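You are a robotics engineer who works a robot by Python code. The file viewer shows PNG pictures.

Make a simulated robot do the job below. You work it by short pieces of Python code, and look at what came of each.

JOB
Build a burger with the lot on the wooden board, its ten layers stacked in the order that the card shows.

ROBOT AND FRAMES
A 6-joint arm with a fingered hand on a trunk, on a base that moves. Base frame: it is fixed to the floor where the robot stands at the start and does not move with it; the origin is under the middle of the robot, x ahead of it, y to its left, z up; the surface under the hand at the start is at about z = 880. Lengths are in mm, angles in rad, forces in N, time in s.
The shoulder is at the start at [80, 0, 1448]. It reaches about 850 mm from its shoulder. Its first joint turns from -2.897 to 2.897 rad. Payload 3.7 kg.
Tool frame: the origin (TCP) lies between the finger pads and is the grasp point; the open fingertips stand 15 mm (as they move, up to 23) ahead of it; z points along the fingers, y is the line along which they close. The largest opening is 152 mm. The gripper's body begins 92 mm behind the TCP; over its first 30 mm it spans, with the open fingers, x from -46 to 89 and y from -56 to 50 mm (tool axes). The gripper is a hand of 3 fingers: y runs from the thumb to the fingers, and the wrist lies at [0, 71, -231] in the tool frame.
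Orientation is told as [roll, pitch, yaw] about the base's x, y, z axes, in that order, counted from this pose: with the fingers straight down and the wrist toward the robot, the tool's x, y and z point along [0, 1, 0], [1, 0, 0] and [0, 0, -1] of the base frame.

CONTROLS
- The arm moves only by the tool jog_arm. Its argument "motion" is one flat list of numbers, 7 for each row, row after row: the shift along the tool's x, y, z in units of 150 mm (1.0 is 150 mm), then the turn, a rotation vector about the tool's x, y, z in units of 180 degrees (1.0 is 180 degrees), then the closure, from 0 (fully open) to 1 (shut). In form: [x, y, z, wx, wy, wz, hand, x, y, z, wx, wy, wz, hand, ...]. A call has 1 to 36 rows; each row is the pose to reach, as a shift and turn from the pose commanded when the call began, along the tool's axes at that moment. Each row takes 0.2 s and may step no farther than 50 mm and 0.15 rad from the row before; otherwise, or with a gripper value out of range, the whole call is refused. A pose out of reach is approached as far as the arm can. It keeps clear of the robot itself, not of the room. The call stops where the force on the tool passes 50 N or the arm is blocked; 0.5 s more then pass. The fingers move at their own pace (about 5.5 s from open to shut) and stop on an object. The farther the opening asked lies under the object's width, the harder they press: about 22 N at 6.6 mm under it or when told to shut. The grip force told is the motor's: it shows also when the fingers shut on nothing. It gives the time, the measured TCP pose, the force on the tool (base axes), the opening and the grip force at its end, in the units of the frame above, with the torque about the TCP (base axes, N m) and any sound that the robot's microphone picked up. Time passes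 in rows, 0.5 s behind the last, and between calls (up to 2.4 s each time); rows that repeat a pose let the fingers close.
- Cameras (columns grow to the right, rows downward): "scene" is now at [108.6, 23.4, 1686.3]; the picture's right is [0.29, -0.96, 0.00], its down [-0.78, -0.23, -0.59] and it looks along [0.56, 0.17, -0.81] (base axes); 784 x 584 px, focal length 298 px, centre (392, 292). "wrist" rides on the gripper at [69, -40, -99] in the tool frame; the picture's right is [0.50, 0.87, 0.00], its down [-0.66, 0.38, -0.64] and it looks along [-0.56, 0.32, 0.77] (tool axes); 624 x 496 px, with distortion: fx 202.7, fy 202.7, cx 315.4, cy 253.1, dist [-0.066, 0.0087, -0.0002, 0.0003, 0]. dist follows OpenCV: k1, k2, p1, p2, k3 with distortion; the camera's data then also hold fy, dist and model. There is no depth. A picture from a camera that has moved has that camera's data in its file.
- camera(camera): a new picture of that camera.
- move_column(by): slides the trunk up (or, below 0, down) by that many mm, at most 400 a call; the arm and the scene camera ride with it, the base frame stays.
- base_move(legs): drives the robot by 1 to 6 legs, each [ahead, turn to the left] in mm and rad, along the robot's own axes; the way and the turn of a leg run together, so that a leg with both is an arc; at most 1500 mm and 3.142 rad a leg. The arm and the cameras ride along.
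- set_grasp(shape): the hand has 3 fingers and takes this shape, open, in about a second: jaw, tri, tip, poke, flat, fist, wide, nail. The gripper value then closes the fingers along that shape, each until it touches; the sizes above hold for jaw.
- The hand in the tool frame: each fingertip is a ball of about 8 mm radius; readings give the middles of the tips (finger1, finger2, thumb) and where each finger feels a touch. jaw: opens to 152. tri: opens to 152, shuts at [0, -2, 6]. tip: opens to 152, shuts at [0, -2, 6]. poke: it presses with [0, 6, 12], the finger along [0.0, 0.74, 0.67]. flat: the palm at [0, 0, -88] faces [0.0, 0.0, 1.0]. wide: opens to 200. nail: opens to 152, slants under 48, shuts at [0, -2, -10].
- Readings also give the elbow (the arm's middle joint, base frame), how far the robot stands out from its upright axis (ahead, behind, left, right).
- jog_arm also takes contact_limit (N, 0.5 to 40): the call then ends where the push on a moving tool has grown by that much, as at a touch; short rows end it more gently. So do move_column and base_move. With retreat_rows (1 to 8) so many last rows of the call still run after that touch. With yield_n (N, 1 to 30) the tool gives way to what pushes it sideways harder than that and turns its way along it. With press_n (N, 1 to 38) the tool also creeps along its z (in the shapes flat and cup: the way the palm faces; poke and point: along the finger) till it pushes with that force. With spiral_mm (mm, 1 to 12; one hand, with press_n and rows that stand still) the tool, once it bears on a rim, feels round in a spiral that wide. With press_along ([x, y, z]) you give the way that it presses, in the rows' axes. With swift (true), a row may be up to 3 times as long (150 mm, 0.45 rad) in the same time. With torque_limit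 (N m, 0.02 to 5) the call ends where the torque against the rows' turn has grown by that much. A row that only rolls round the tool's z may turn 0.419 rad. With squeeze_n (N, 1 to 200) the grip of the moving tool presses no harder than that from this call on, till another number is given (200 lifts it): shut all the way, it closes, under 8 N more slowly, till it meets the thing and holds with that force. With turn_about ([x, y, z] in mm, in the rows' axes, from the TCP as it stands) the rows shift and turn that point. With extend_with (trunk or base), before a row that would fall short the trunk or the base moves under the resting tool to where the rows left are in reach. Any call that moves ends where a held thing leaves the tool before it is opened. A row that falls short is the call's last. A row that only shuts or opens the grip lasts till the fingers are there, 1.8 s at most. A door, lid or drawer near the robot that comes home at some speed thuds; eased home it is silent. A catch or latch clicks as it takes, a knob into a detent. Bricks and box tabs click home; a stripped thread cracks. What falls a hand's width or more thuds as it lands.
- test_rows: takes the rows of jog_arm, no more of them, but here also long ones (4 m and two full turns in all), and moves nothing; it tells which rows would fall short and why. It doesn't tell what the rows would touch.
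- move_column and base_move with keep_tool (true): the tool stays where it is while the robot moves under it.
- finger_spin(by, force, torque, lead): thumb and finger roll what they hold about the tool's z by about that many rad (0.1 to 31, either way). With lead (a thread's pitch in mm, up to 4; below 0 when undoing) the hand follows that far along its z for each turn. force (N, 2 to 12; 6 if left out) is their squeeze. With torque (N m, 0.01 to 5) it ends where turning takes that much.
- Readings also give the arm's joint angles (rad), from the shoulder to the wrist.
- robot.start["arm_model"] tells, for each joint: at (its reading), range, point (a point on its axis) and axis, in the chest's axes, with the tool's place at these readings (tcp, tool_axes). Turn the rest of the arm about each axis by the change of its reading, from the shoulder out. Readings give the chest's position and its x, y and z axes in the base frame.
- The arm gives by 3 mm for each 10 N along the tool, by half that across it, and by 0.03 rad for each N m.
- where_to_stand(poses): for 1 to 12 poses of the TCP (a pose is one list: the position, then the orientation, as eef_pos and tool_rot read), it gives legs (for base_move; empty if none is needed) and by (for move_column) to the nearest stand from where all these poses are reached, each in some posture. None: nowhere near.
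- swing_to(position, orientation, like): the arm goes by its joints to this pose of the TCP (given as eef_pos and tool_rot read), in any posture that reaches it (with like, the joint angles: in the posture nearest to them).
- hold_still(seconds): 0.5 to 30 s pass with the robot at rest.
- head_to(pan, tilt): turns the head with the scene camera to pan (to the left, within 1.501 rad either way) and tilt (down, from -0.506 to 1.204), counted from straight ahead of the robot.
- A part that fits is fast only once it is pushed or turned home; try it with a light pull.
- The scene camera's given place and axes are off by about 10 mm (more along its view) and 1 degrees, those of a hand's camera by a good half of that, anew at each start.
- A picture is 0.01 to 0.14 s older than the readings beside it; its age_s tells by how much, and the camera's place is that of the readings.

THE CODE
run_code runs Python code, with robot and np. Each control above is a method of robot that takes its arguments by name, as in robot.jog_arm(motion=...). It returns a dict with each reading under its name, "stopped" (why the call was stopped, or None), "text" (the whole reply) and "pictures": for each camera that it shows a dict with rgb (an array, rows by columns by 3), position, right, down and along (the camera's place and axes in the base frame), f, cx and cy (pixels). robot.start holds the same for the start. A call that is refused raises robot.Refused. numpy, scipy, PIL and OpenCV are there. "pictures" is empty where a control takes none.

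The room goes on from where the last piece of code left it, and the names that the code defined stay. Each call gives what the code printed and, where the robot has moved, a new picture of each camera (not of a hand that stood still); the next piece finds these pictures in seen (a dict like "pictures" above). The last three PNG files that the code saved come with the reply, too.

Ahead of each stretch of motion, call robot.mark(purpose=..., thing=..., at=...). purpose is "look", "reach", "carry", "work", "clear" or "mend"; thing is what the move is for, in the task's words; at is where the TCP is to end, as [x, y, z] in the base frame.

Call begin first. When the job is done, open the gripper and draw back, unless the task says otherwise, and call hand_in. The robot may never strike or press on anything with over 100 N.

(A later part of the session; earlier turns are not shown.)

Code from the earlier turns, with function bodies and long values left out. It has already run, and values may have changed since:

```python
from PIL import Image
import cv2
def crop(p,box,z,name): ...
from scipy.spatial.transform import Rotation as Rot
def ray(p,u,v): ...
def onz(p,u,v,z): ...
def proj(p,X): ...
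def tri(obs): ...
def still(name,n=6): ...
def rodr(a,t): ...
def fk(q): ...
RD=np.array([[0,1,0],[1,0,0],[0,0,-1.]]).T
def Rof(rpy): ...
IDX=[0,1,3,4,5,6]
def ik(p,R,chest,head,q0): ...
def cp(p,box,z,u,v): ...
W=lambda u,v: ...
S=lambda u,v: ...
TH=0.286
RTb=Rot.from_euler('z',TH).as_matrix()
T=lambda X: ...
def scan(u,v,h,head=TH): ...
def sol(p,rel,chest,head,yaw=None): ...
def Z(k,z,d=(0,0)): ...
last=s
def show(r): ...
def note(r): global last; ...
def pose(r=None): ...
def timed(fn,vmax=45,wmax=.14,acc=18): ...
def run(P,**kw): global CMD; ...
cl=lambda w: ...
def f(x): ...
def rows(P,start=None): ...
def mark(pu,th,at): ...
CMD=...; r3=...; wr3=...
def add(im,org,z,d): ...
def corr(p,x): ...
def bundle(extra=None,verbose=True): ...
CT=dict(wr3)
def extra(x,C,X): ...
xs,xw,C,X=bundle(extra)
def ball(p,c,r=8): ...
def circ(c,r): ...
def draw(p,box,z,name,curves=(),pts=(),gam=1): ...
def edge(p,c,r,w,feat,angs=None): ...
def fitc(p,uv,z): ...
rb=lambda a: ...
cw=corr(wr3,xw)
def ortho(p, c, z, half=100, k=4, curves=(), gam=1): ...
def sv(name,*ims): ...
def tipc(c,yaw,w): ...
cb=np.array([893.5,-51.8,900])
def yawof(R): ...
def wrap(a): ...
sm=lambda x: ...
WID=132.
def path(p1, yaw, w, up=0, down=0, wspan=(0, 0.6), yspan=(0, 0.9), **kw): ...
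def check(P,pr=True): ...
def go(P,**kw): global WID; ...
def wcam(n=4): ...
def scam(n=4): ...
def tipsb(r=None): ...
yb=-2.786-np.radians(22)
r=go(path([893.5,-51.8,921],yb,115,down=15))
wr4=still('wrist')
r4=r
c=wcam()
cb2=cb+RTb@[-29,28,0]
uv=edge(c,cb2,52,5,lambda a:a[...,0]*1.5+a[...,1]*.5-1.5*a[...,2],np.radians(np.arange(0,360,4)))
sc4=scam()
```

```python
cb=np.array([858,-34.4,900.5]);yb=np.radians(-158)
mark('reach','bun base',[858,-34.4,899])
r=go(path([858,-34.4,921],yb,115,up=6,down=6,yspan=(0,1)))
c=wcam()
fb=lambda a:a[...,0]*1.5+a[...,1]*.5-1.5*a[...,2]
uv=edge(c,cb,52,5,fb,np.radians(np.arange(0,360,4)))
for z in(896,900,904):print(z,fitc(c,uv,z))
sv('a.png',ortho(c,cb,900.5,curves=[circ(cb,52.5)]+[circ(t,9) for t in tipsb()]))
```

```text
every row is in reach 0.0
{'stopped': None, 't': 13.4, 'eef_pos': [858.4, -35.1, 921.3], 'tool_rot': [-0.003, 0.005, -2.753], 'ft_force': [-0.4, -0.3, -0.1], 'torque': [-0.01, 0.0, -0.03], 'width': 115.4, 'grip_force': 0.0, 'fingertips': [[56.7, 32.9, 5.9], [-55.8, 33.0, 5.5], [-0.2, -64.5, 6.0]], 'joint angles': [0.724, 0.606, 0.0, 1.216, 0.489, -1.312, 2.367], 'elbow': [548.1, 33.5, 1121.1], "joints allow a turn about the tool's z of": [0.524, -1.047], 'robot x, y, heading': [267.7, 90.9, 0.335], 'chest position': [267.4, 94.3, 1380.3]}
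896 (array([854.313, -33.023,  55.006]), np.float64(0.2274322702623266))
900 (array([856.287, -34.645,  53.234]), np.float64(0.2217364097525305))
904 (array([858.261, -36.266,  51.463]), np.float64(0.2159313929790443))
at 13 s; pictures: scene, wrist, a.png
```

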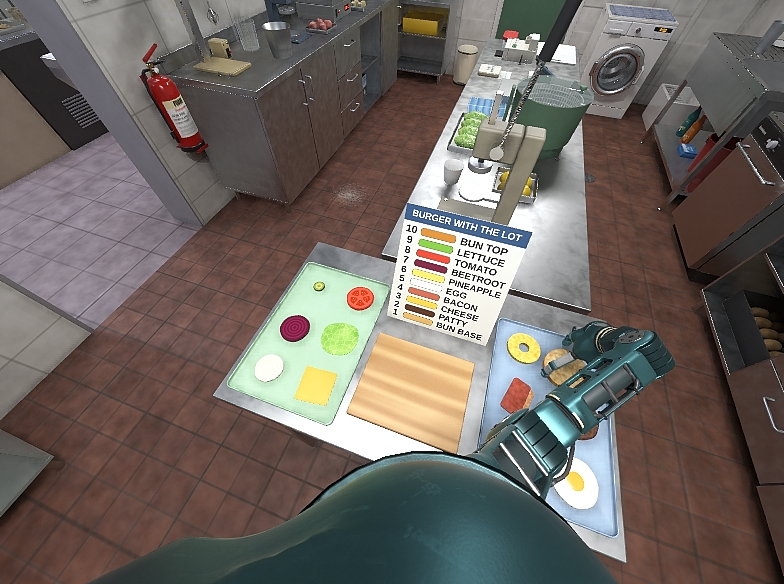

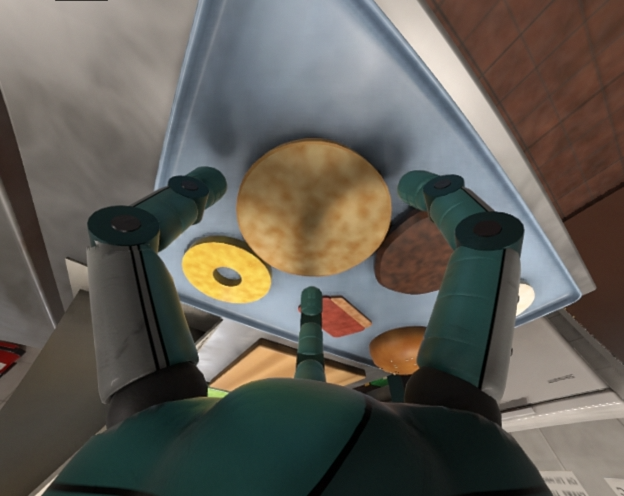

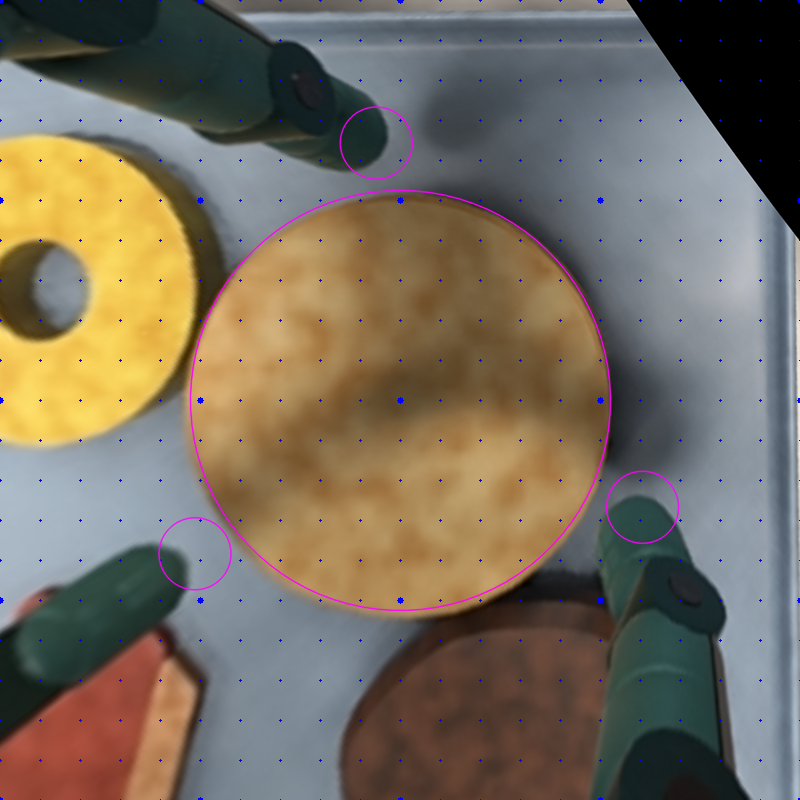

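```python
def line(p1,w=None,step=5,R=None):
    p0,R0=CMD;p1=np.array(p1,float);n=max(1,int(np.ceil(np.linalg.norm(p1-p0)/step)))
    rv=np.zeros(3) if R is None else Rot.from_matrix(R0.T@R).as_rotvec()
    return [(p0+(p1-p0)*(i+1)/n,R0@Rot.from_rotvec(rv*(i+1)/n).as_matrix(),cl(WID if w is None else w)) for i in range(n)]
r=go(line([857,-34.6,894],step=4),contact_limit=2.5)
print(r['text'])
```

```text
every row is in reach 0.0
{'stopped': "stopped in row 7: the force on the tool changed by as much as was asked; the commanded pose now lies on the row's line, as far along as the tool got", 't': 15.4, 'eef_pos': [857.3, -35.1, 899.8], 'tool_rot': [-0.003, 0.004, -2.755], 'ft_force': [-0.2, -0.3, 1.1], 'torque': [-0.02, 0.01, -0.01], 'width': 114.4, 'grip_force': 0.1, 'fingertips': [[57.1, 32.9, 5.9], [-56.7, 32.6, 5.7], [-0.2, -64.5, 6.0]], 'touch': [[59.7, 34.3, 14.8], None, None], 'joint angles': [0.724, 0.599, 0.0, 1.148, 0.496, -1.246, 2.334], 'elbow': [549.2, 36.8, 1118.5], "joints allow a turn about the tool's z of": [0.524, -1.047], 'robot x, y, heading': [267.7, 90.9, 0.335], 'chest position': [267.6, 94.3, 1380.3], 'stopped in row 7': "the force on the tool changed by as much as was asked; the commanded pose now lies on the row's line, as far along as the tool got"}
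t: 15.4
eef_pos: [857.3, -35.1, 899.8]
tool_rot: [-0.003, 0.004, -2.755]
ft_force: [-0.2, -0.3, 1.1]
torque: [-0.02, 0.01, -0.01]
width: 114.4
grip_force: 0.1
shape: jaw
fingertips: [[57.1, 32.9, 5.9], [-56.7, 32.6, 5.7], [-0.2, -64.5, 6.0]]
touch: [[59.7, 34.3, 14.8], -, -]
joint angles: [0.724, 0.599, 0.0, 1.148, 0.496, -1.246, 2.334]
elbow: [549.2, 36.8, 1118.5]
joints allow a turn about the tool's z of: [0.524, -1.047]
trunk travel left (down, up): [-741.0, 99.0]
robot x, y, heading: [267.7, 90.9, 0.335]
stands out: [601.0, 268.0, 304.0, 411.0]
chest position: [267.6, 94.3, 1380.3]
chest axes: [[0.9437, 0.3308, -0.0002], [-0.3308, 0.9437, 0.0002], [0.0003, -0.0002, 1.0]]
head pan, tilt: [0.29, 0.944]
stopped in row 7: the force on the tool changed by as much as was asked; the commanded pose now lies on the row's line, as far along as the tool got
at 15 s; pictures: scene, wrist
```

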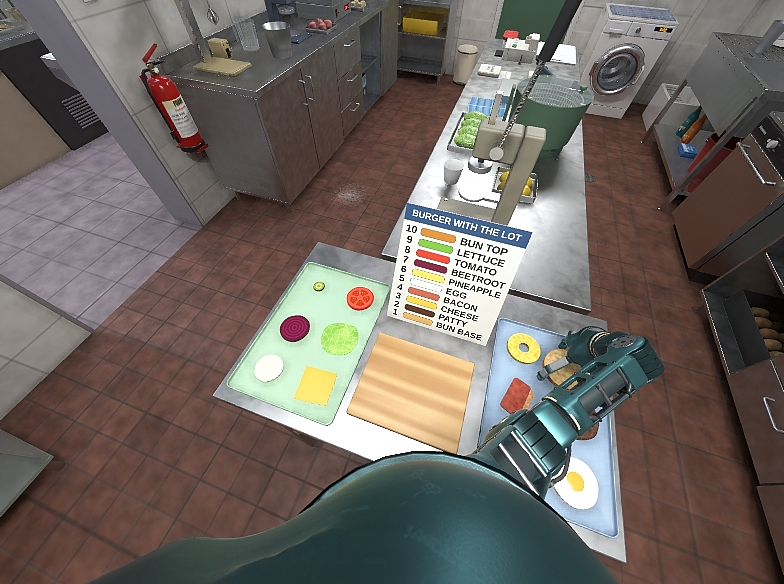

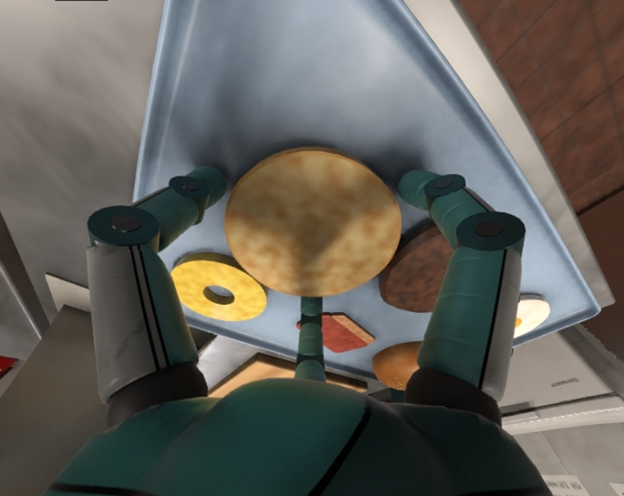

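```python
def run(P,**kw):
    global CMD
    r=note(robot.jog_arm(motion=rows(P),**kw))
    if r['stopped'] or 'press_n' in kw:
        m=pose(r)[0];L=[(CMD[0],CMD[1])]+[(p,R) for p,R,c in P]
        cand=[(a[0]+(b[0]-a[0])*t,b[1]) for a,b in zip(L,L[1:]) for t in np.linspace(0,1,21)]
        p,R=min(cand,key=lambda x:np.linalg.norm(x[0]-m));p=p.copy()
        if 'press_n' in kw:p[2]=m[2]
        CMD=[p,R.copy()]
    else: CMD=[P[-1][0].copy(),P[-1][1].copy()]
    return r
def show(r):
    print({k:r.get(k) for k in r if k not in('text','pictures','chest axes','head pan, tilt','stands out','trunk travel left (down, up)','shape','elbow','robot x, y, heading') and not k.startswith('stopped in') and not k.startswith('joints allow')})
CMD=[np.array([857.2,-34.6,899.5]),Rof([0,0,yb])]
r=go([(CMD[0]+[0,0,1.5],CMD[1],cl(110)),(CMD[0]+[0,0,1.5],CMD[1],1.0)],squeeze_n=6)
```

```text
every row is in reach 0.0
{'stopped': None, 't': 16.7, 'eef_pos': [857.5, -35.6, 900.3], 'tool_rot': [-0.004, 0.005, -2.755], 'ft_force': [0.4, -0.6, 0.5], 'torque': [0.0, 0.01, 0.01], 'width': 98.1, 'grip_force': 6.0, 'fingertips': [[49.2, 27.5, 6.6], [-48.1, 29.0, 5.1], [0.0, -59.9, 5.8]], 'touch': [[42.6, 25.3, 6.1], [-42.8, 25.9, 6.0], [1.2, -53.8, 3.9]], 'joint angles': [0.724, 0.599, 0.0, 1.152, 0.497, -1.25, 2.334], 'chest position': [267.4, 94.3, 1380.3]}
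at 17 s; pictures: scene, wrist
```

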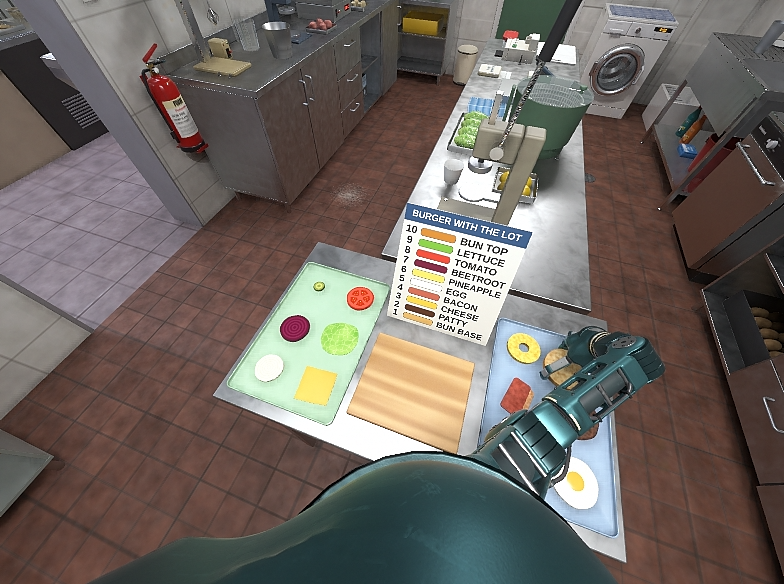

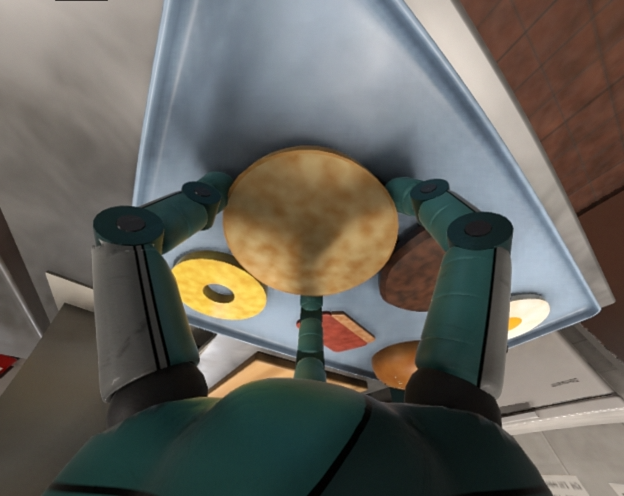

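```python
wr5=still('wrist');r5=last
STK=(RTb@[658,66,0])[:2];YS=np.radians(-135);print(STK)
def carry(p1,yaw,w,ztop,wspan=(0,.6),vmax=42,acc=10,ease=.10):
    # rise, travel at about ztop, come down: one smooth curve
    p0,R0=CMD;p1=np.array(p1,float);R1=Rof([0,0,yaw]) if np.isscalar(yaw) else yaw;rv=Rot.from_matrix(R0.T@R1).as_rotvec();w0=WID
    ch=np.array(last['chest position']);hd=last['robot x, y, heading'][2];sh=ch[:2]+80*np.array([np.cos(hd),np.sin(hd)])
    a,b=p0[:2]-sh,p1[:2]-sh;ra,rb_=np.linalg.norm(a),np.linalg.norm(b);ta,tb=np.arctan2(a[1],a[0]),np.arctan2(b[1],b[0])
    def f(x):
        k=sm((x-ease)/(1-2*ease));t=ta+(tb-ta)*k
        xy=p0[:2]+(p1-p0)[:2]*k;d=xy-sh;rr=np.linalg.norm(d);t=np.arctan2(d[1],d[0])
        pol=ra+(rb_-ra)*k; lam=min(1,(min(ra,rb_)/max(ra,rb_))**3*1.3);xy=sh+d/rr*(rr+(pol-rr)*lam)
        z=p0[2]+(ztop-p0[2])*np.sin(min(x/.36,1)*np.pi/2)+(p1[2]-ztop)*(1-np.sin(min((1-x)/.36,1)*np.pi/2))
        ky=(t-ta)/(tb-ta) if abs(tb-ta)>.2 else k
        return np.r_[xy,z],R0@Rot.from_rotvec(rv*ky).as_matrix(),cl(w0+(w-w0)*np.clip((x-wspan[0])/(wspan[1]-wspan[0]),0,1))
    return timed(f,vmax=vmax,acc=acc)
def over(off,z,yaw=None):
    R=Rof([0,0,YS if yaw is None else yaw]);return np.r_[STK,z]-R@[off[0],off[1],0]
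P=carry(over((0,-2.5),922),YS,0,945);check(P)
mark('carry','bun base',over((0,-2.5),911))
r=go(P)
wr6=still('wrist');r6=last;sc6=still('scene')
crop(wr6,(0,0,624,496),2,'a.png')
```

```text
[612.652 248.952]
[ 812.6 -275.   908.7] -2.76 0 [ 0.72  0.6   1.19  0.49 -1.28  2.35] 0.0 [ 536. -118. 1118.]
[ 811.8 -273.   925.7] -2.76 0 [ 0.72  0.6   1.25  0.48 -1.33  2.38] 0.0 [ 536. -118. 1118.]
[ 802.4 -251.4  938.2] -2.74 0 [ 0.69  0.54  1.4   0.46 -1.42  2.44] 0.0 [ 527. -105. 1106.]
[ 788.  -218.1  944. ] -2.72 0 [ 0.66  0.46  1.57  0.45 -1.49  2.49] 0.0 [ 513.  -85. 1090.]
[ 771.9 -180.9  945. ] -2.69 0 [ 0.61  0.37  1.73  0.44 -1.54  2.53] 0.0 [ 495.  -63. 1075.]
[ 755.7 -143.6  945. ] -2.66 0 [ 0.55  0.29  1.86  0.43 -1.57  2.57] 0.0 [ 477.  -43. 1063.]
[ 739.3 -106.4  945. ] -2.62 0 [ 0.48  0.21  1.98  0.41 -1.6   2.61] 0.0 [ 458.  -25. 1054.]
[722.6 -69.4 945. ] -2.57 0 [ 0.4   0.13  2.08  0.39 -1.62  2.64] 0.0 [ 438.   -9. 1047.]
[705.5 -32.5 945. ] -2.52 0 [ 0.31  0.07  2.17  0.37 -1.62  2.68] 0.0 [ 419.    4. 1042.]
[687.7   4.  944.6] -2.47 0 [ 0.21  0.    2.24  0.34 -1.62  2.72] 0.0 [ 399.   13. 1039.]
[671.9  35.  942.2] -2.41 0 [ 0.11 -0.05  2.29  0.31 -1.6   2.76] 0.0 [ 381.   18. 1038.]
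[660.2  56.8 937.8] -2.37 0 [ 0.03 -0.09  2.31  0.29 -1.58  2.78] 0.0 [ 368.   19. 1037.]
[655.8  64.8 927.8] -2.36 0 [-0.   -0.11  2.29  0.28 -1.53  2.78] 0.0 [ 359.   19. 1037.]
[655.8  64.8 922. ] -2.36 0 [-0.   -0.12  2.28  0.28 -1.51  2.77] 0.0 [ 356.   18. 1037.]
every row is in reach 0.0
every row is in reach 0.0
{'stopped': None, 't': 19.9, 'eef_pos': [609.0, 246.5, 922.6], 'tool_rot': [-0.004, 0.004, -2.356], 'ft_force': [0.1, 0.4, -0.6], 'torque': [0.01, -0.02, 0.02], 'width': 93.3, 'grip_force': 6.0, 'fingertips': [[44.9, 25.9, 5.8], [-45.2, 26.6, 6.0], [0.9, -58.1, 6.4]], 'touch': [[39.9, 23.7, 6.5], [-40.4, 24.1, 5.9], [2.7, -51.7, 2.7]], 'joint angles': [0.003, -0.126, 0.0, 2.279, 0.288, -1.508, 2.77], 'chest position': [267.4, 94.5, 1380.3]}
at 20 s; pictures: scene, wrist, a.png
```

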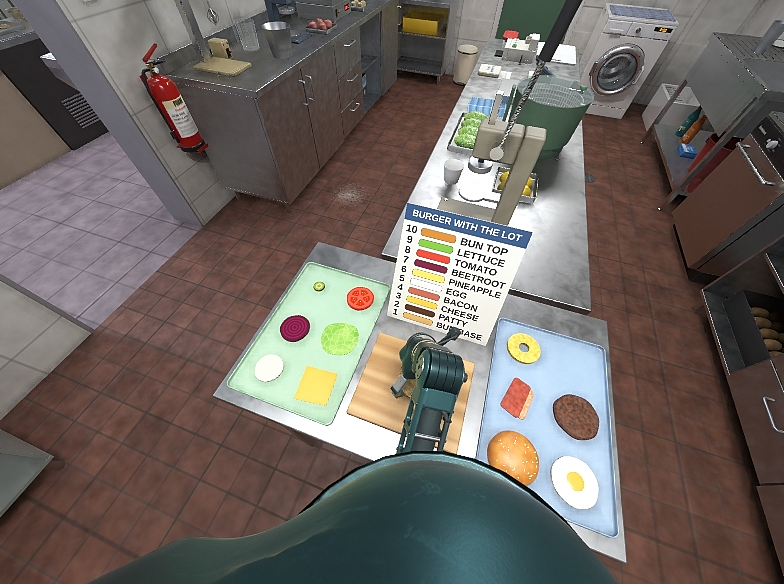

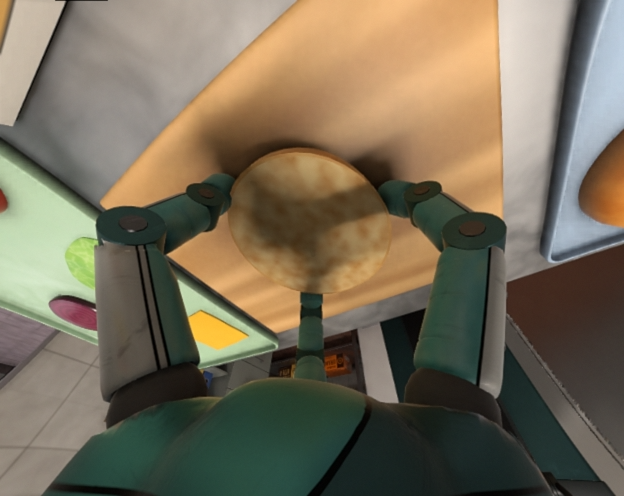

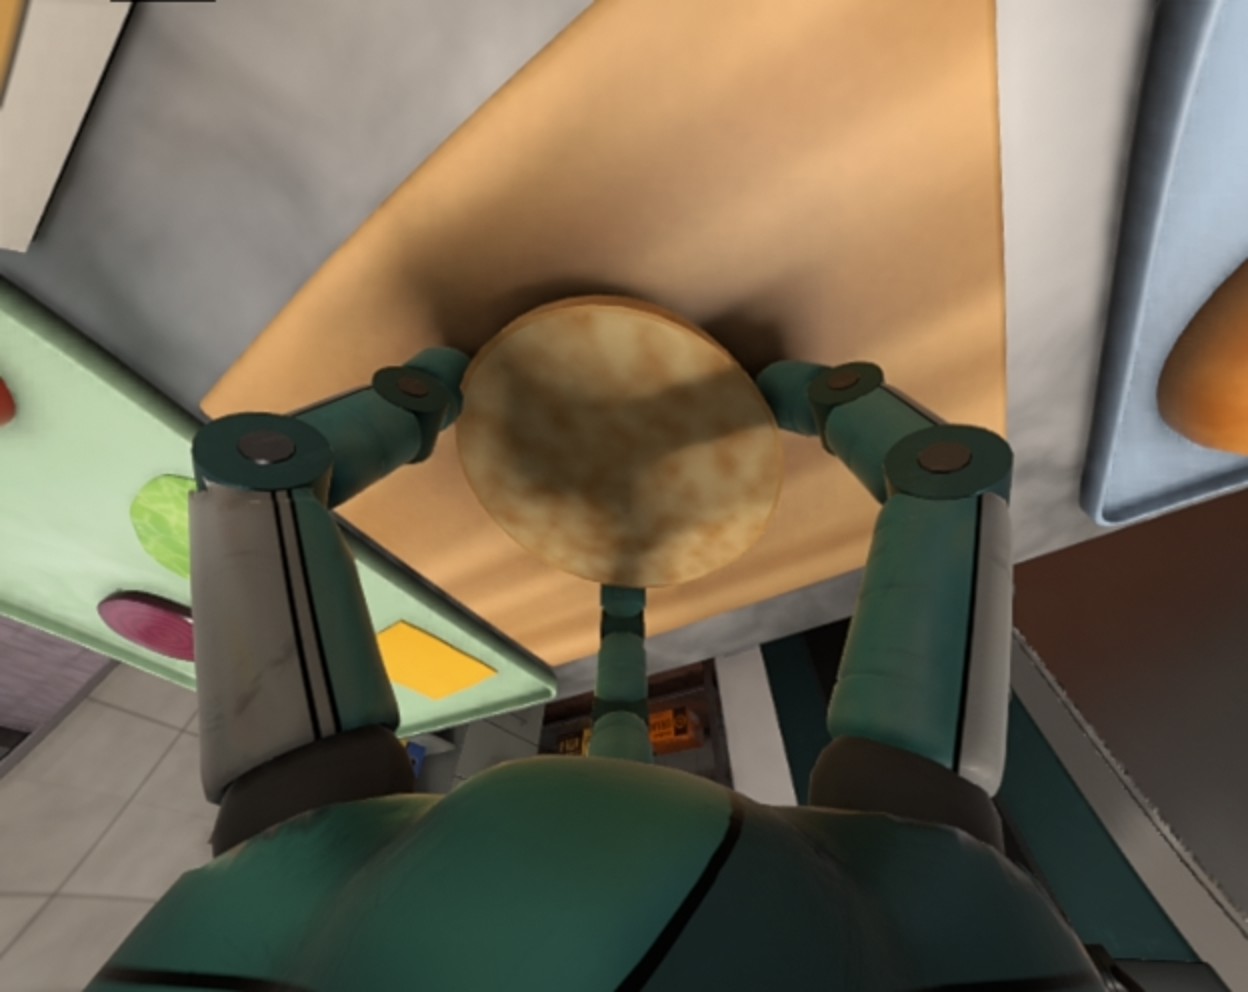

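```python
def tooled(p,r):
    # picture as seen in a frame that rides with the tool (tool y up in the top view), nominal mount
    q=corr(CT,xw);q=dict(q);M=RTb@RD;q['position']=M@q['position']
    for k in('right','down','along'):q[k]=M@q[k]
    q['rgb']=p['rgb'];return q
sv('a.png',ortho(tooled(wr5,r5),[0,0,0],1.5,80,5,gam=.7,curves=[circ([0,0,0],52)]),ortho(tooled(wr6,r6),[0,0,0],1.5,80,5,gam=.7,curves=[circ([0,0,0],52)]))
def zoom(p,box=(190,120,430,330),z=4,gam=.7): return (255*(np.array(Image.fromarray(p['rgb']).crop(box).resize(((box[2]-box[0])*z,(box[3]-box[1])*z),Image.BICUBIC))/255.)**gam).astype(np.uint8)
sv('b.png',zoom(wr5),zoom(wr6))
for w_,r_ in((wr3,r3),(wr4,r4),(wr5,r5),(wr6,r6)):
    p,R=pose(r_);print(R.T@(w_['position']-p),R.T@w_['along'],R.T@w_['right'])
```

```text
[  70.45   -42.078 -100.467] [-0.557  0.322  0.766] [0.501 0.865 0.001]
[ 69.036 -41.89  -99.816] [-0.557  0.322  0.765] [ 0.501  0.866 -0.   ]
[ 69.156 -41.932 -99.869] [-0.559  0.323  0.764] [ 0.498  0.867 -0.003]
[ 70.179 -41.114 -99.718] [-0.556  0.323  0.766] [ 0.5    0.866 -0.002]
at 20 s; pictures: a.png, b.png
```

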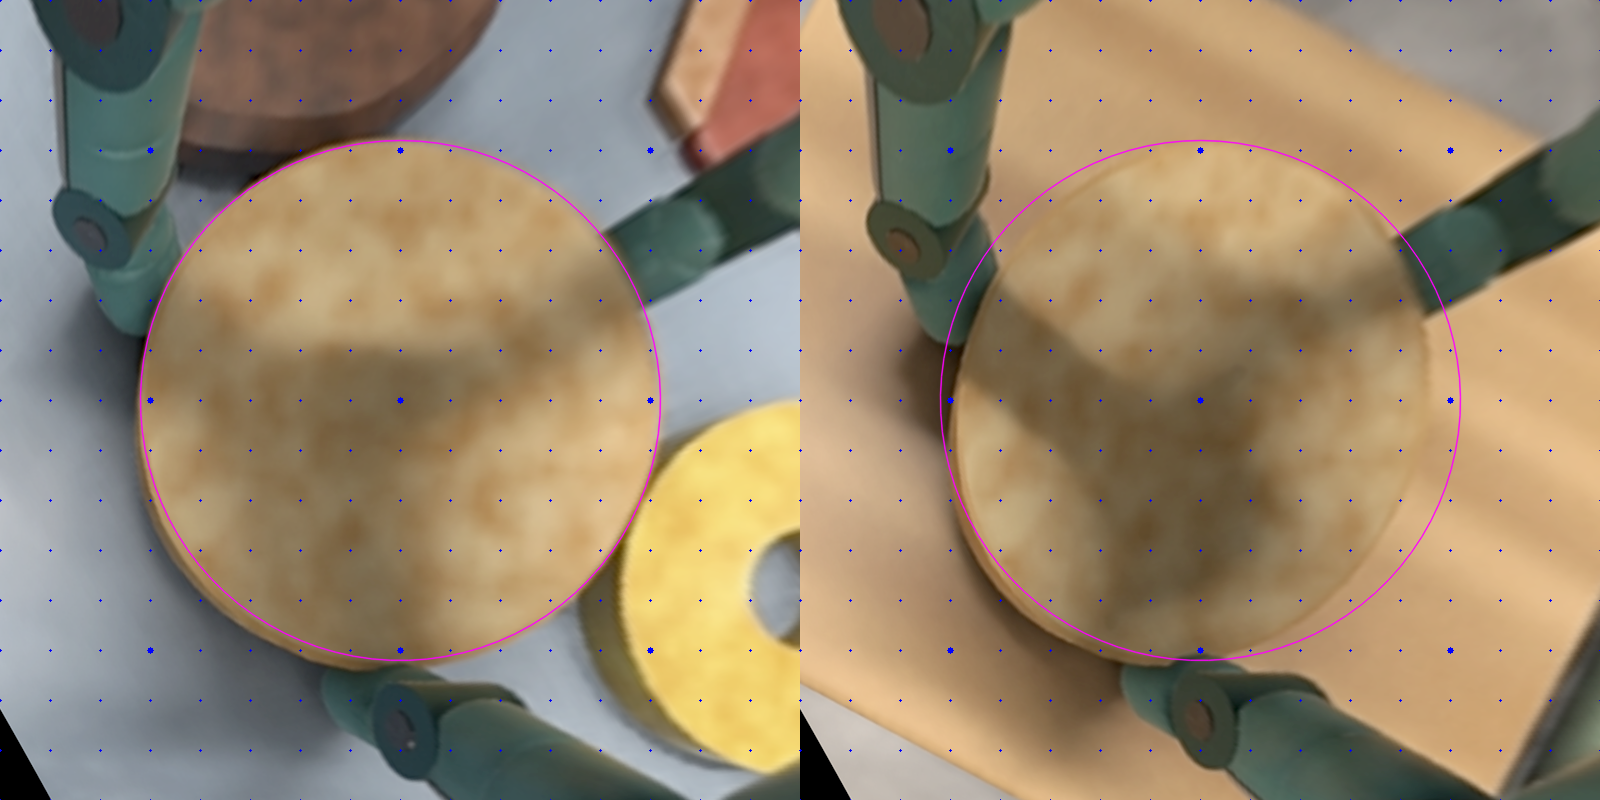

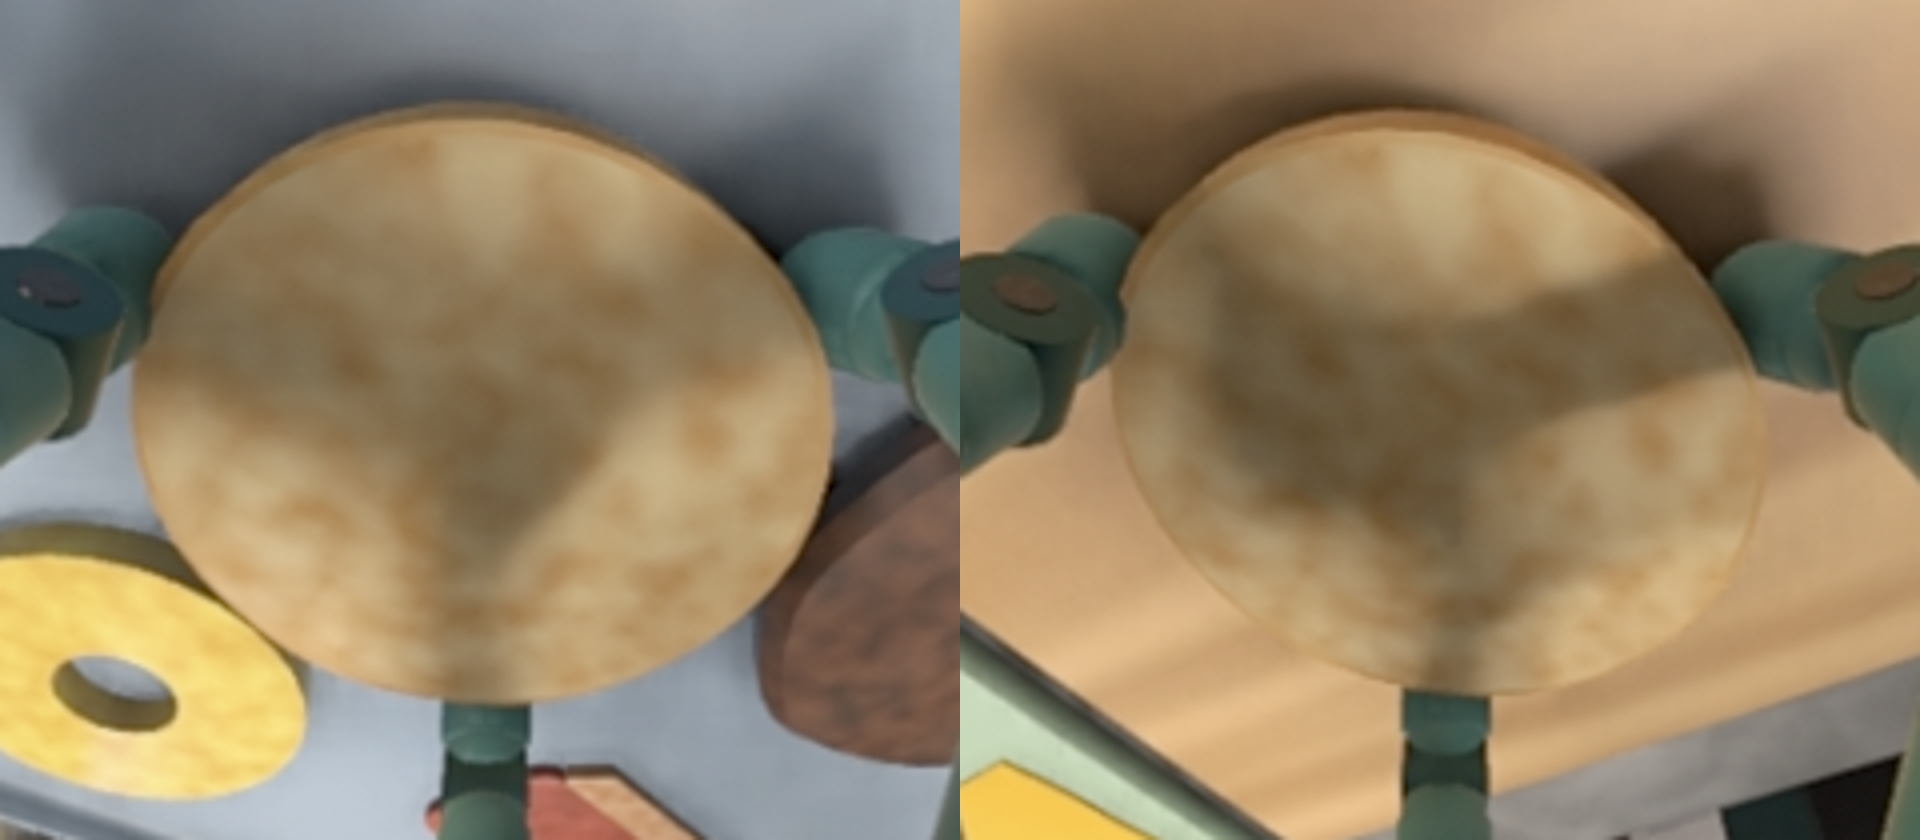

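```python
r=go(line(CMD[0]-[0,0,15],step=3),contact_limit=2,squeeze_n=3)
c6=corr(sc6,xs)
sv('a.png',ortho(c6,RTb@[700,-240,0],890,210,2))
```

```text
every row is in reach 0.0
{'stopped': "stopped in row 5: the force on the tool changed by as much as was asked; the commanded pose now lies on the row's line, as far along as the tool got", 't': 21.5, 'eef_pos': [610.2, 246.6, 912.0], 'tool_rot': [-0.002, 0.004, -2.356], 'ft_force': [0.1, 0.4, 0.1], 'torque': [0.01, -0.01, 0.02], 'width': 94.6, 'grip_force': 2.7, 'fingertips': [[46.9, 27.5, 5.8], [-46.7, 26.6, 6.9], [0.9, -58.1, 6.4]], 'touch': [[41.5, 25.3, 7.4], [-41.2, 25.2, 7.3], [2.2, -51.9, 3.4]], 'joint angles': [0.002, -0.14, 0.0, 2.25, 0.288, -1.466, 2.758], 'chest position': [267.1, 94.5, 1380.3]}
at 21 s; pictures: scene, wrist, a.png
```

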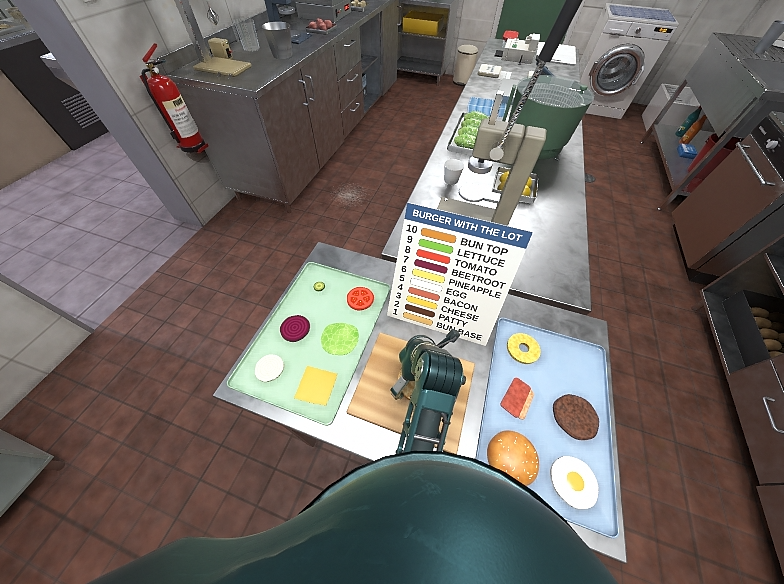

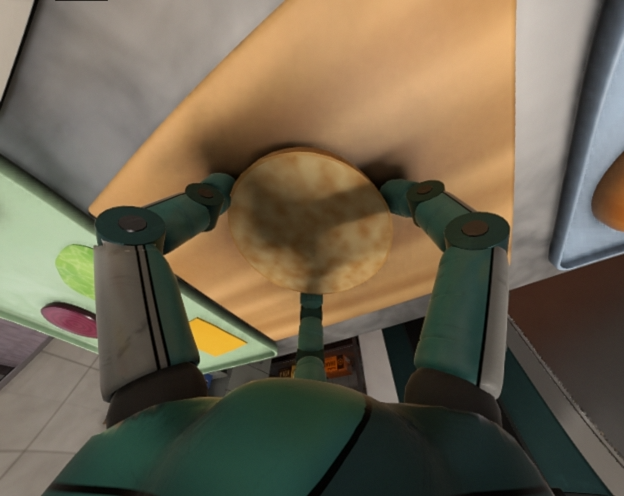

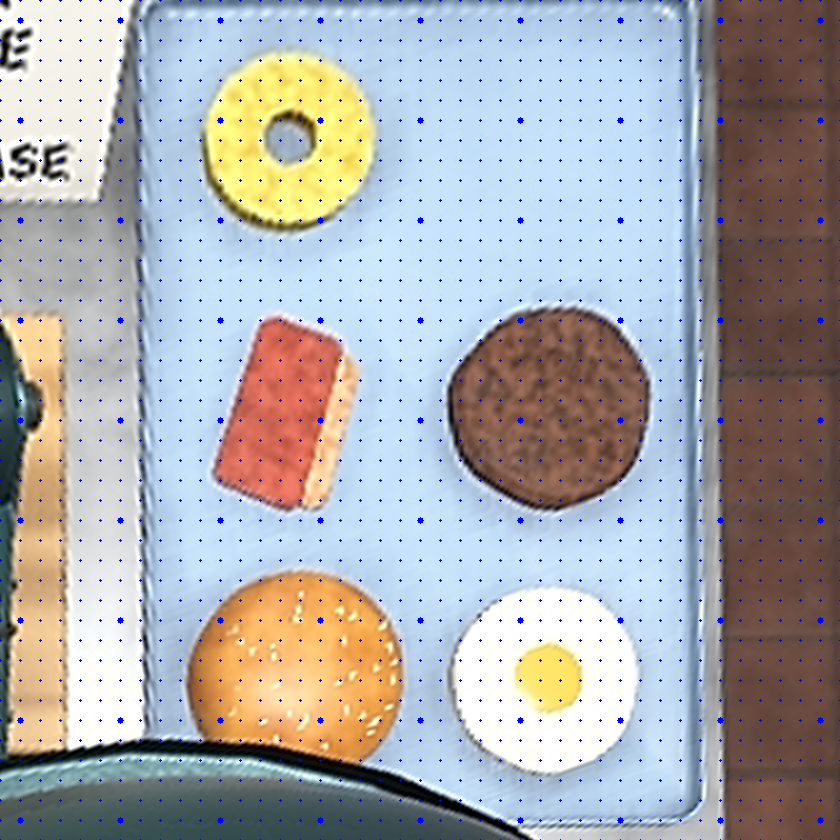

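```python
def B(u,v,z): return RTb@np.array([u,v,z],float)
def YT(deg): return wrap(np.radians(deg)+TH)
mark('clear','bun base',CMD[0])
r=go([(CMD[0],CMD[1],cl(116))])
wr7=still('wrist');r7=last
pp=B(705,-302,921);yp=YT(-196)
mark('reach','patty',B(705,-302,901))
r=go(carry(pp,yp,110,955,wspan=(.4,.8),ease=.16))
wr8=still('wrist');r8=last;sc8=still('scene')
c=corr(wr8,xw);cs=corr(sc8,xs)
sv('a.png',ortho(c,pp,897,80,5,curves=[circ(t,8) for t in tipsb()]),ortho(cs,np.r_[STK,0],911,80,5,curves=[circ(np.r_[STK,0],52)]))
sv('b.png',zoom(wr7))
```

```text
every row is in reach 0.0
{'stopped': None, 't': 23.0, 'eef_pos': [610.2, 246.6, 911.9], 'tool_rot': [-0.004, 0.004, -2.356], 'ft_force': [-0.7, 0.7, -0.1], 'mean force': [0.31, -0.01, 0.33], 'torque': [-0.01, 0.01, -0.01], 'width': 117.0, 'grip_force': 0.0, 'fingertips': [[57.7, 33.9, 6.3], [-57.3, 33.1, 6.2], [0.0, -66.4, 5.2]], 'joint angles': [0.003, -0.14, 0.0, 2.25, 0.29, -1.464, 2.758], 'chest position': [267.2, 94.5, 1380.3]}
every row is in reach 0.0
{'stopped': None, 't': 26.2, 'eef_pos': [761.9, -92.4, 918.6], 'tool_rot': [-0.006, 0.001, -3.131], 'ft_force': [0.3, 0.0, 0.4], 'torque': [0.0, 0.0, -0.02], 'width': 109.5, 'grip_force': 0.2, 'fingertips': [[53.9, 30.6, 5.7], [-53.0, 31.0, 6.0], [-0.2, -63.4, 5.3]], 'joint angles': [0.892, 0.368, 0.0, 1.621, 0.363, -1.384, 2.623], 'chest position': [267.3, 94.2, 1380.4]}
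at 26 s; pictures: scene, wrist, a.png, b.png
```

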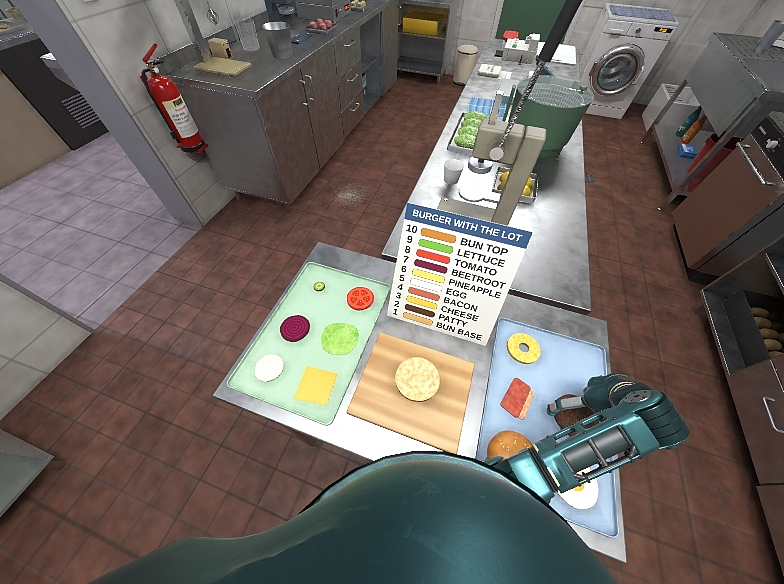

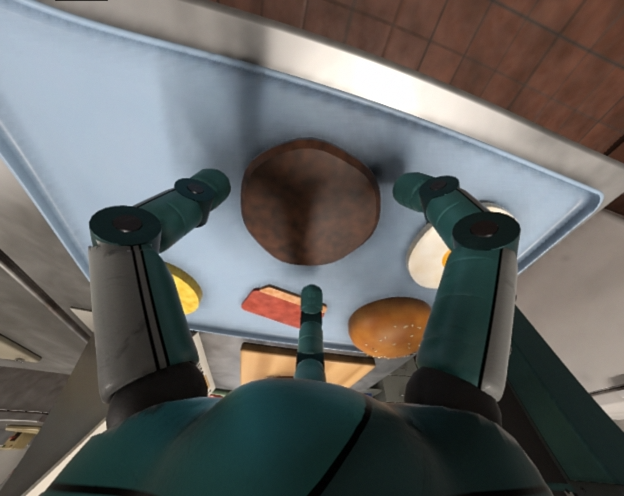

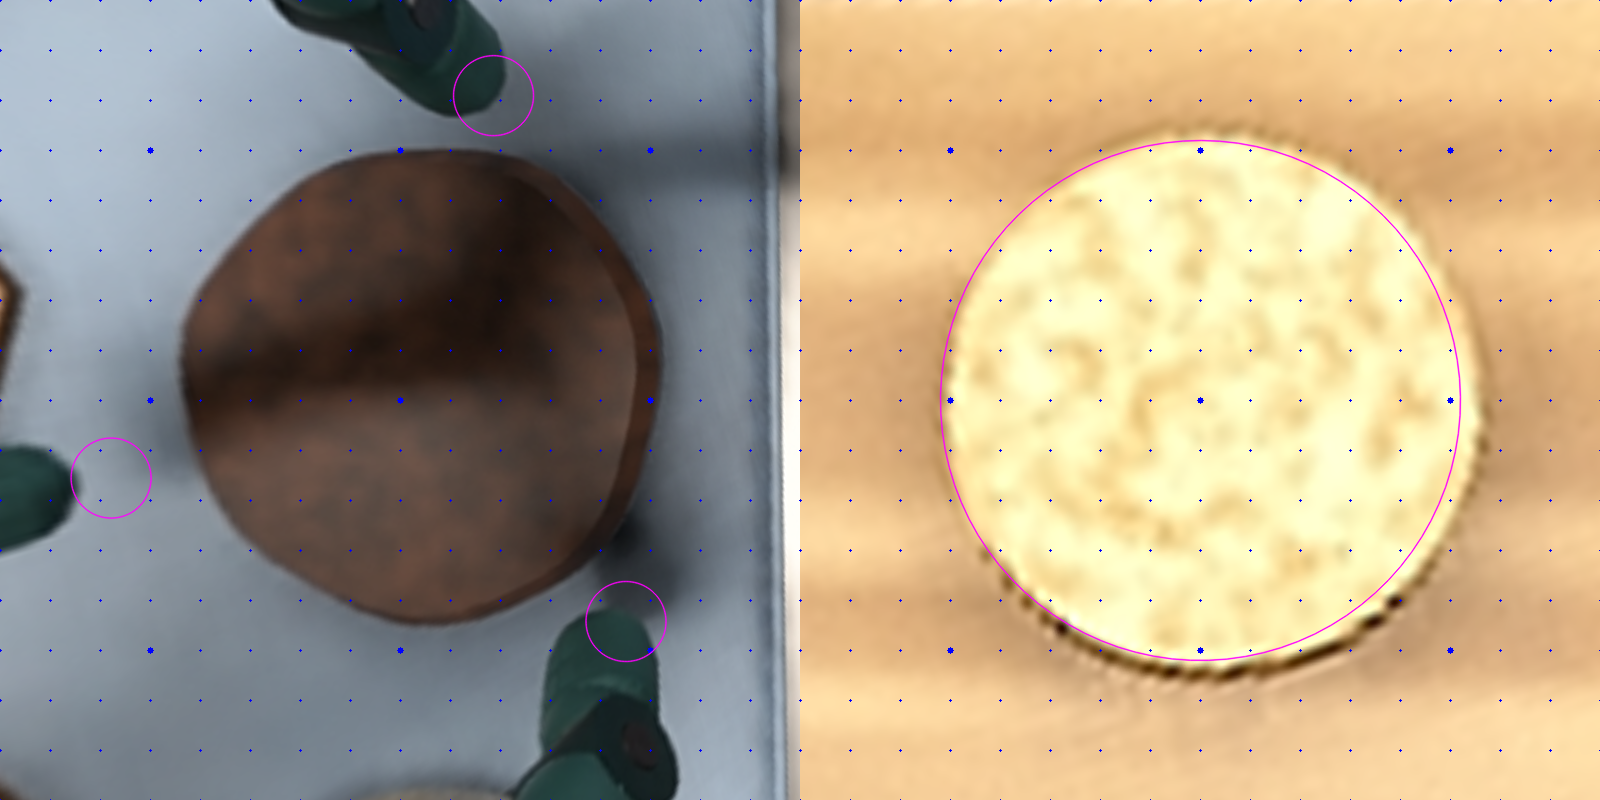

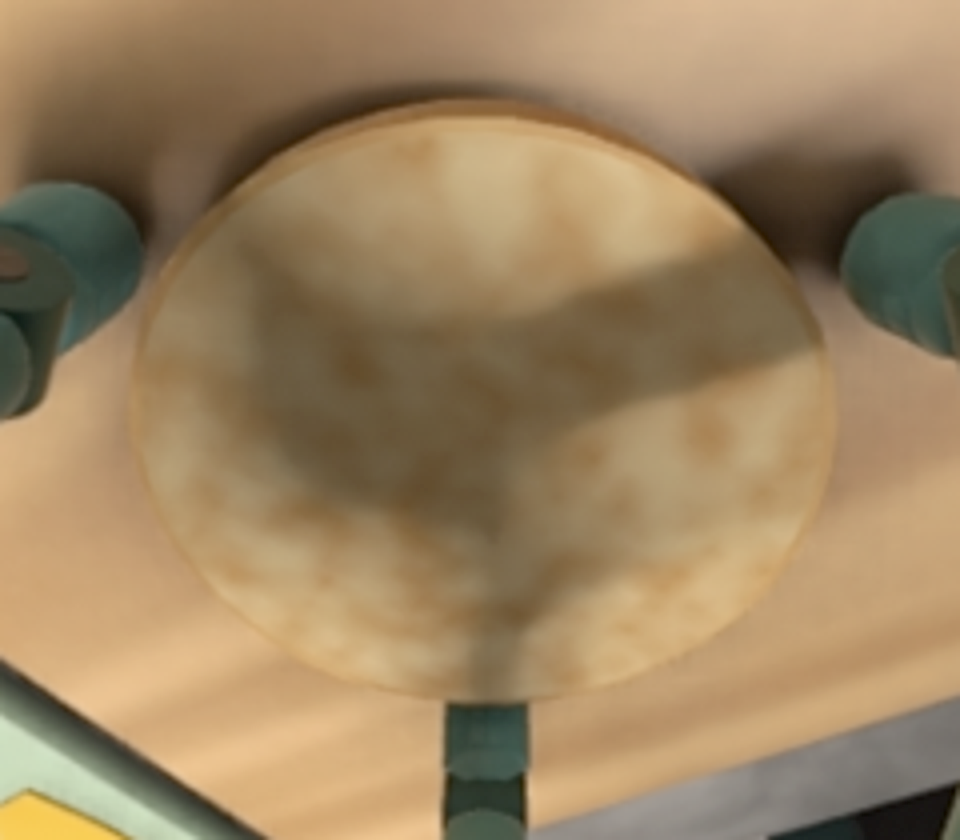

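```python
P=path(B(708,-305,901.8),yp,110,down=10,yspan=(0,.6),acc=6)
P+=[P[-1],(P[-1][0],P[-1][1],1.0)]
r=go(P,squeeze_n=4)
wr9=still('wrist');sv('a.png',ortho(tooled(wr9,last),[0,0,0],3,80,5,gam=.7,curves=[circ([0,0,0],48)]))
```

```text
every row is in reach 0.0
{'stopped': None, 't': 28.8, 'eef_pos': [765.8, -95.0, 900.7], 'tool_rot': [-0.004, 0.001, -3.131], 'ft_force': [0.4, -0.3, -0.2], 'mean force': [-0.04, 0.14, -0.02], 'torque': [-0.03, 0.02, 0.03], 'width': 95.0, 'grip_force': 3.7, 'fingertips': [[47.5, 28.3, 6.0], [-49.4, 28.3, 5.8], [0.0, -55.4, 5.9]], 'touch': [[44.3, 24.0, 8.2], [-43.7, 24.4, 6.3], [0.3, -48.2, 6.8]], 'joint angles': [0.888, 0.367, 0.0, 1.552, 0.367, -1.314, 2.599], 'chest position': [267.1, 94.4, 1380.3]}
at 29 s; pictures: scene, wrist, a.png
```

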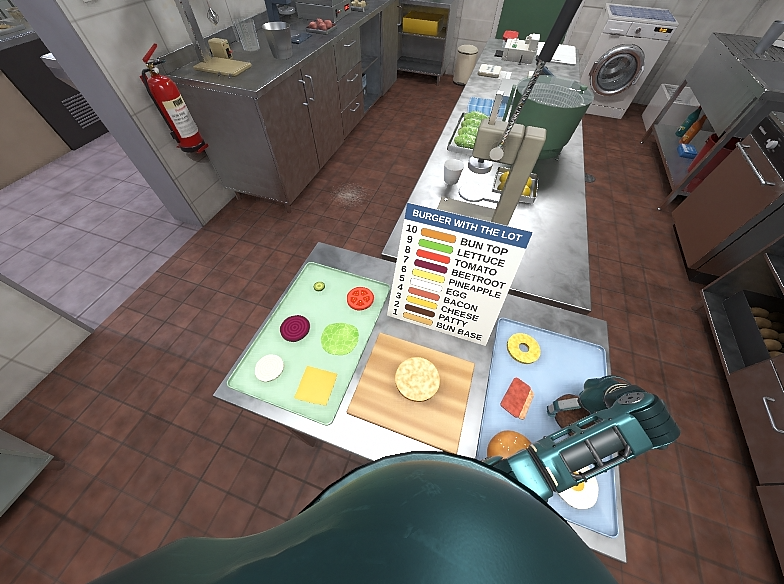

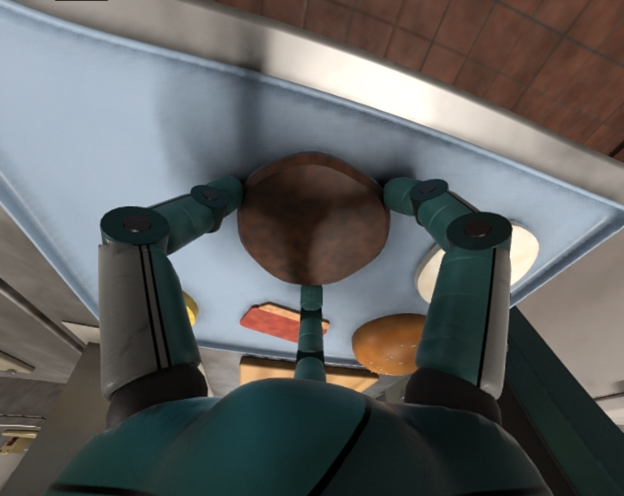

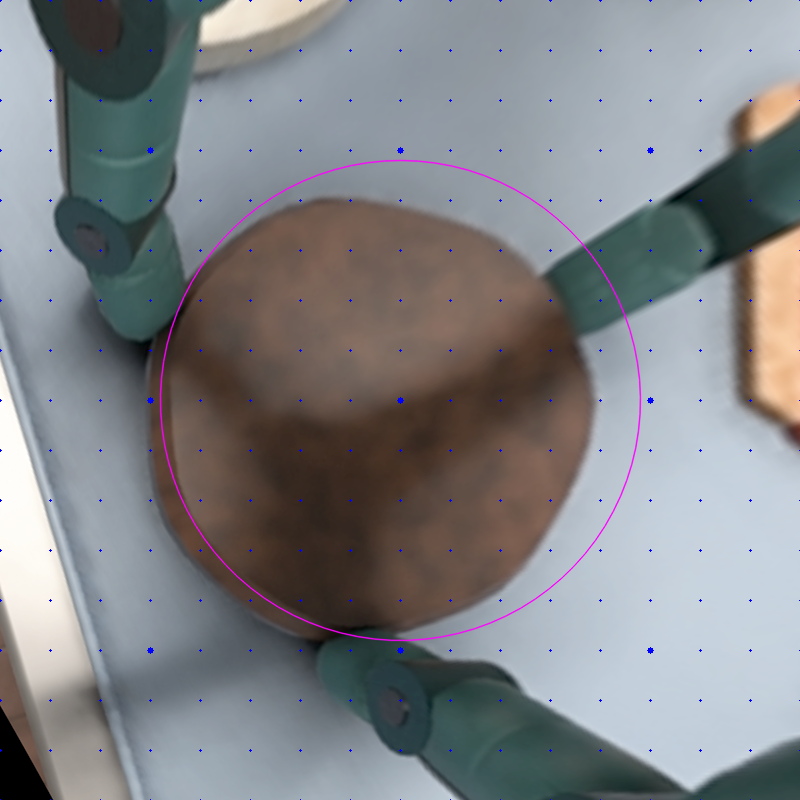

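```python
STK=np.array([612,247.3])
mark('carry','patty',over((0,0),930))
r=go(carry(over((0,0),939),YS,0,955))
wr10=still('wrist');r10=last;sc10=still('scene')
if not r['stopped'] and r['width']>80:
    r=go(line(CMD[0]-[0,0,13],step=3),contact_limit=2)
sv('a.png',ortho(tooled(wr10,last),[0,0,0],-4,80,5,gam=.7,curves=[circ([0,0,0],48)]),ortho(corr(sc10,xs),B(565,291,0),887,80,5))
im=Image.fromarray(wr6['rgb']).crop((170,295,290,375)).resize((1200,800),Image.BICUBIC);im.save('b.png')
```

```text
every row is in reach 0.0
{'stopped': None, 't': 32.1, 'eef_pos': [611.4, 245.5, 937.6], 'tool_rot': [0.002, 0.0, -2.353], 'ft_force': [0.3, 0.2, -0.7], 'torque': [-0.05, -0.02, 0.02], 'width': 94.3, 'grip_force': 4.4, 'fingertips': [[47.3, 28.2, 7.4], [-49.4, 28.3, 5.8], [0.0, -53.8, 5.8]], 'touch': [[42.8, 24.1, 6.6], [-44.0, 23.7, 6.0], [0.4, -48.3, 7.4]], 'joint angles': [0.003, -0.096, 0.0, 2.32, 0.286, -1.578, 2.784], 'chest position': [267.4, 94.4, 1380.3]}
every row is in reach 0.0
{'stopped': "stopped in row 4: the force on the tool changed by as much as was asked; the commanded pose now lies on the row's line, as far along as the tool got", 't': 33.4, 'eef_pos': [611.2, 245.0, 931.8], 'tool_rot': [0.0, 0.0, -2.353], 'ft_force': [-0.2, -0.4, 0.4], 'torque': [0.11, 0.02, -0.01], 'width': 94.1, 'grip_force': 3.8, 'fingertips': [[48.6, 28.2, 6.0], [-49.4, 28.3, 5.8], [0.0, -53.8, 5.8]], 'touch': [[43.8, 24.2, 5.7], [-44.5, 23.9, 5.5], [-1.0, -48.7, 5.9]], 'joint angles': [0.005, -0.106, 0.0, 2.302, 0.288, -1.552, 2.777], 'chest position': [267.2, 94.4, 1380.3]}
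at 33 s; pictures: scene, wrist, a.png, b.png
```

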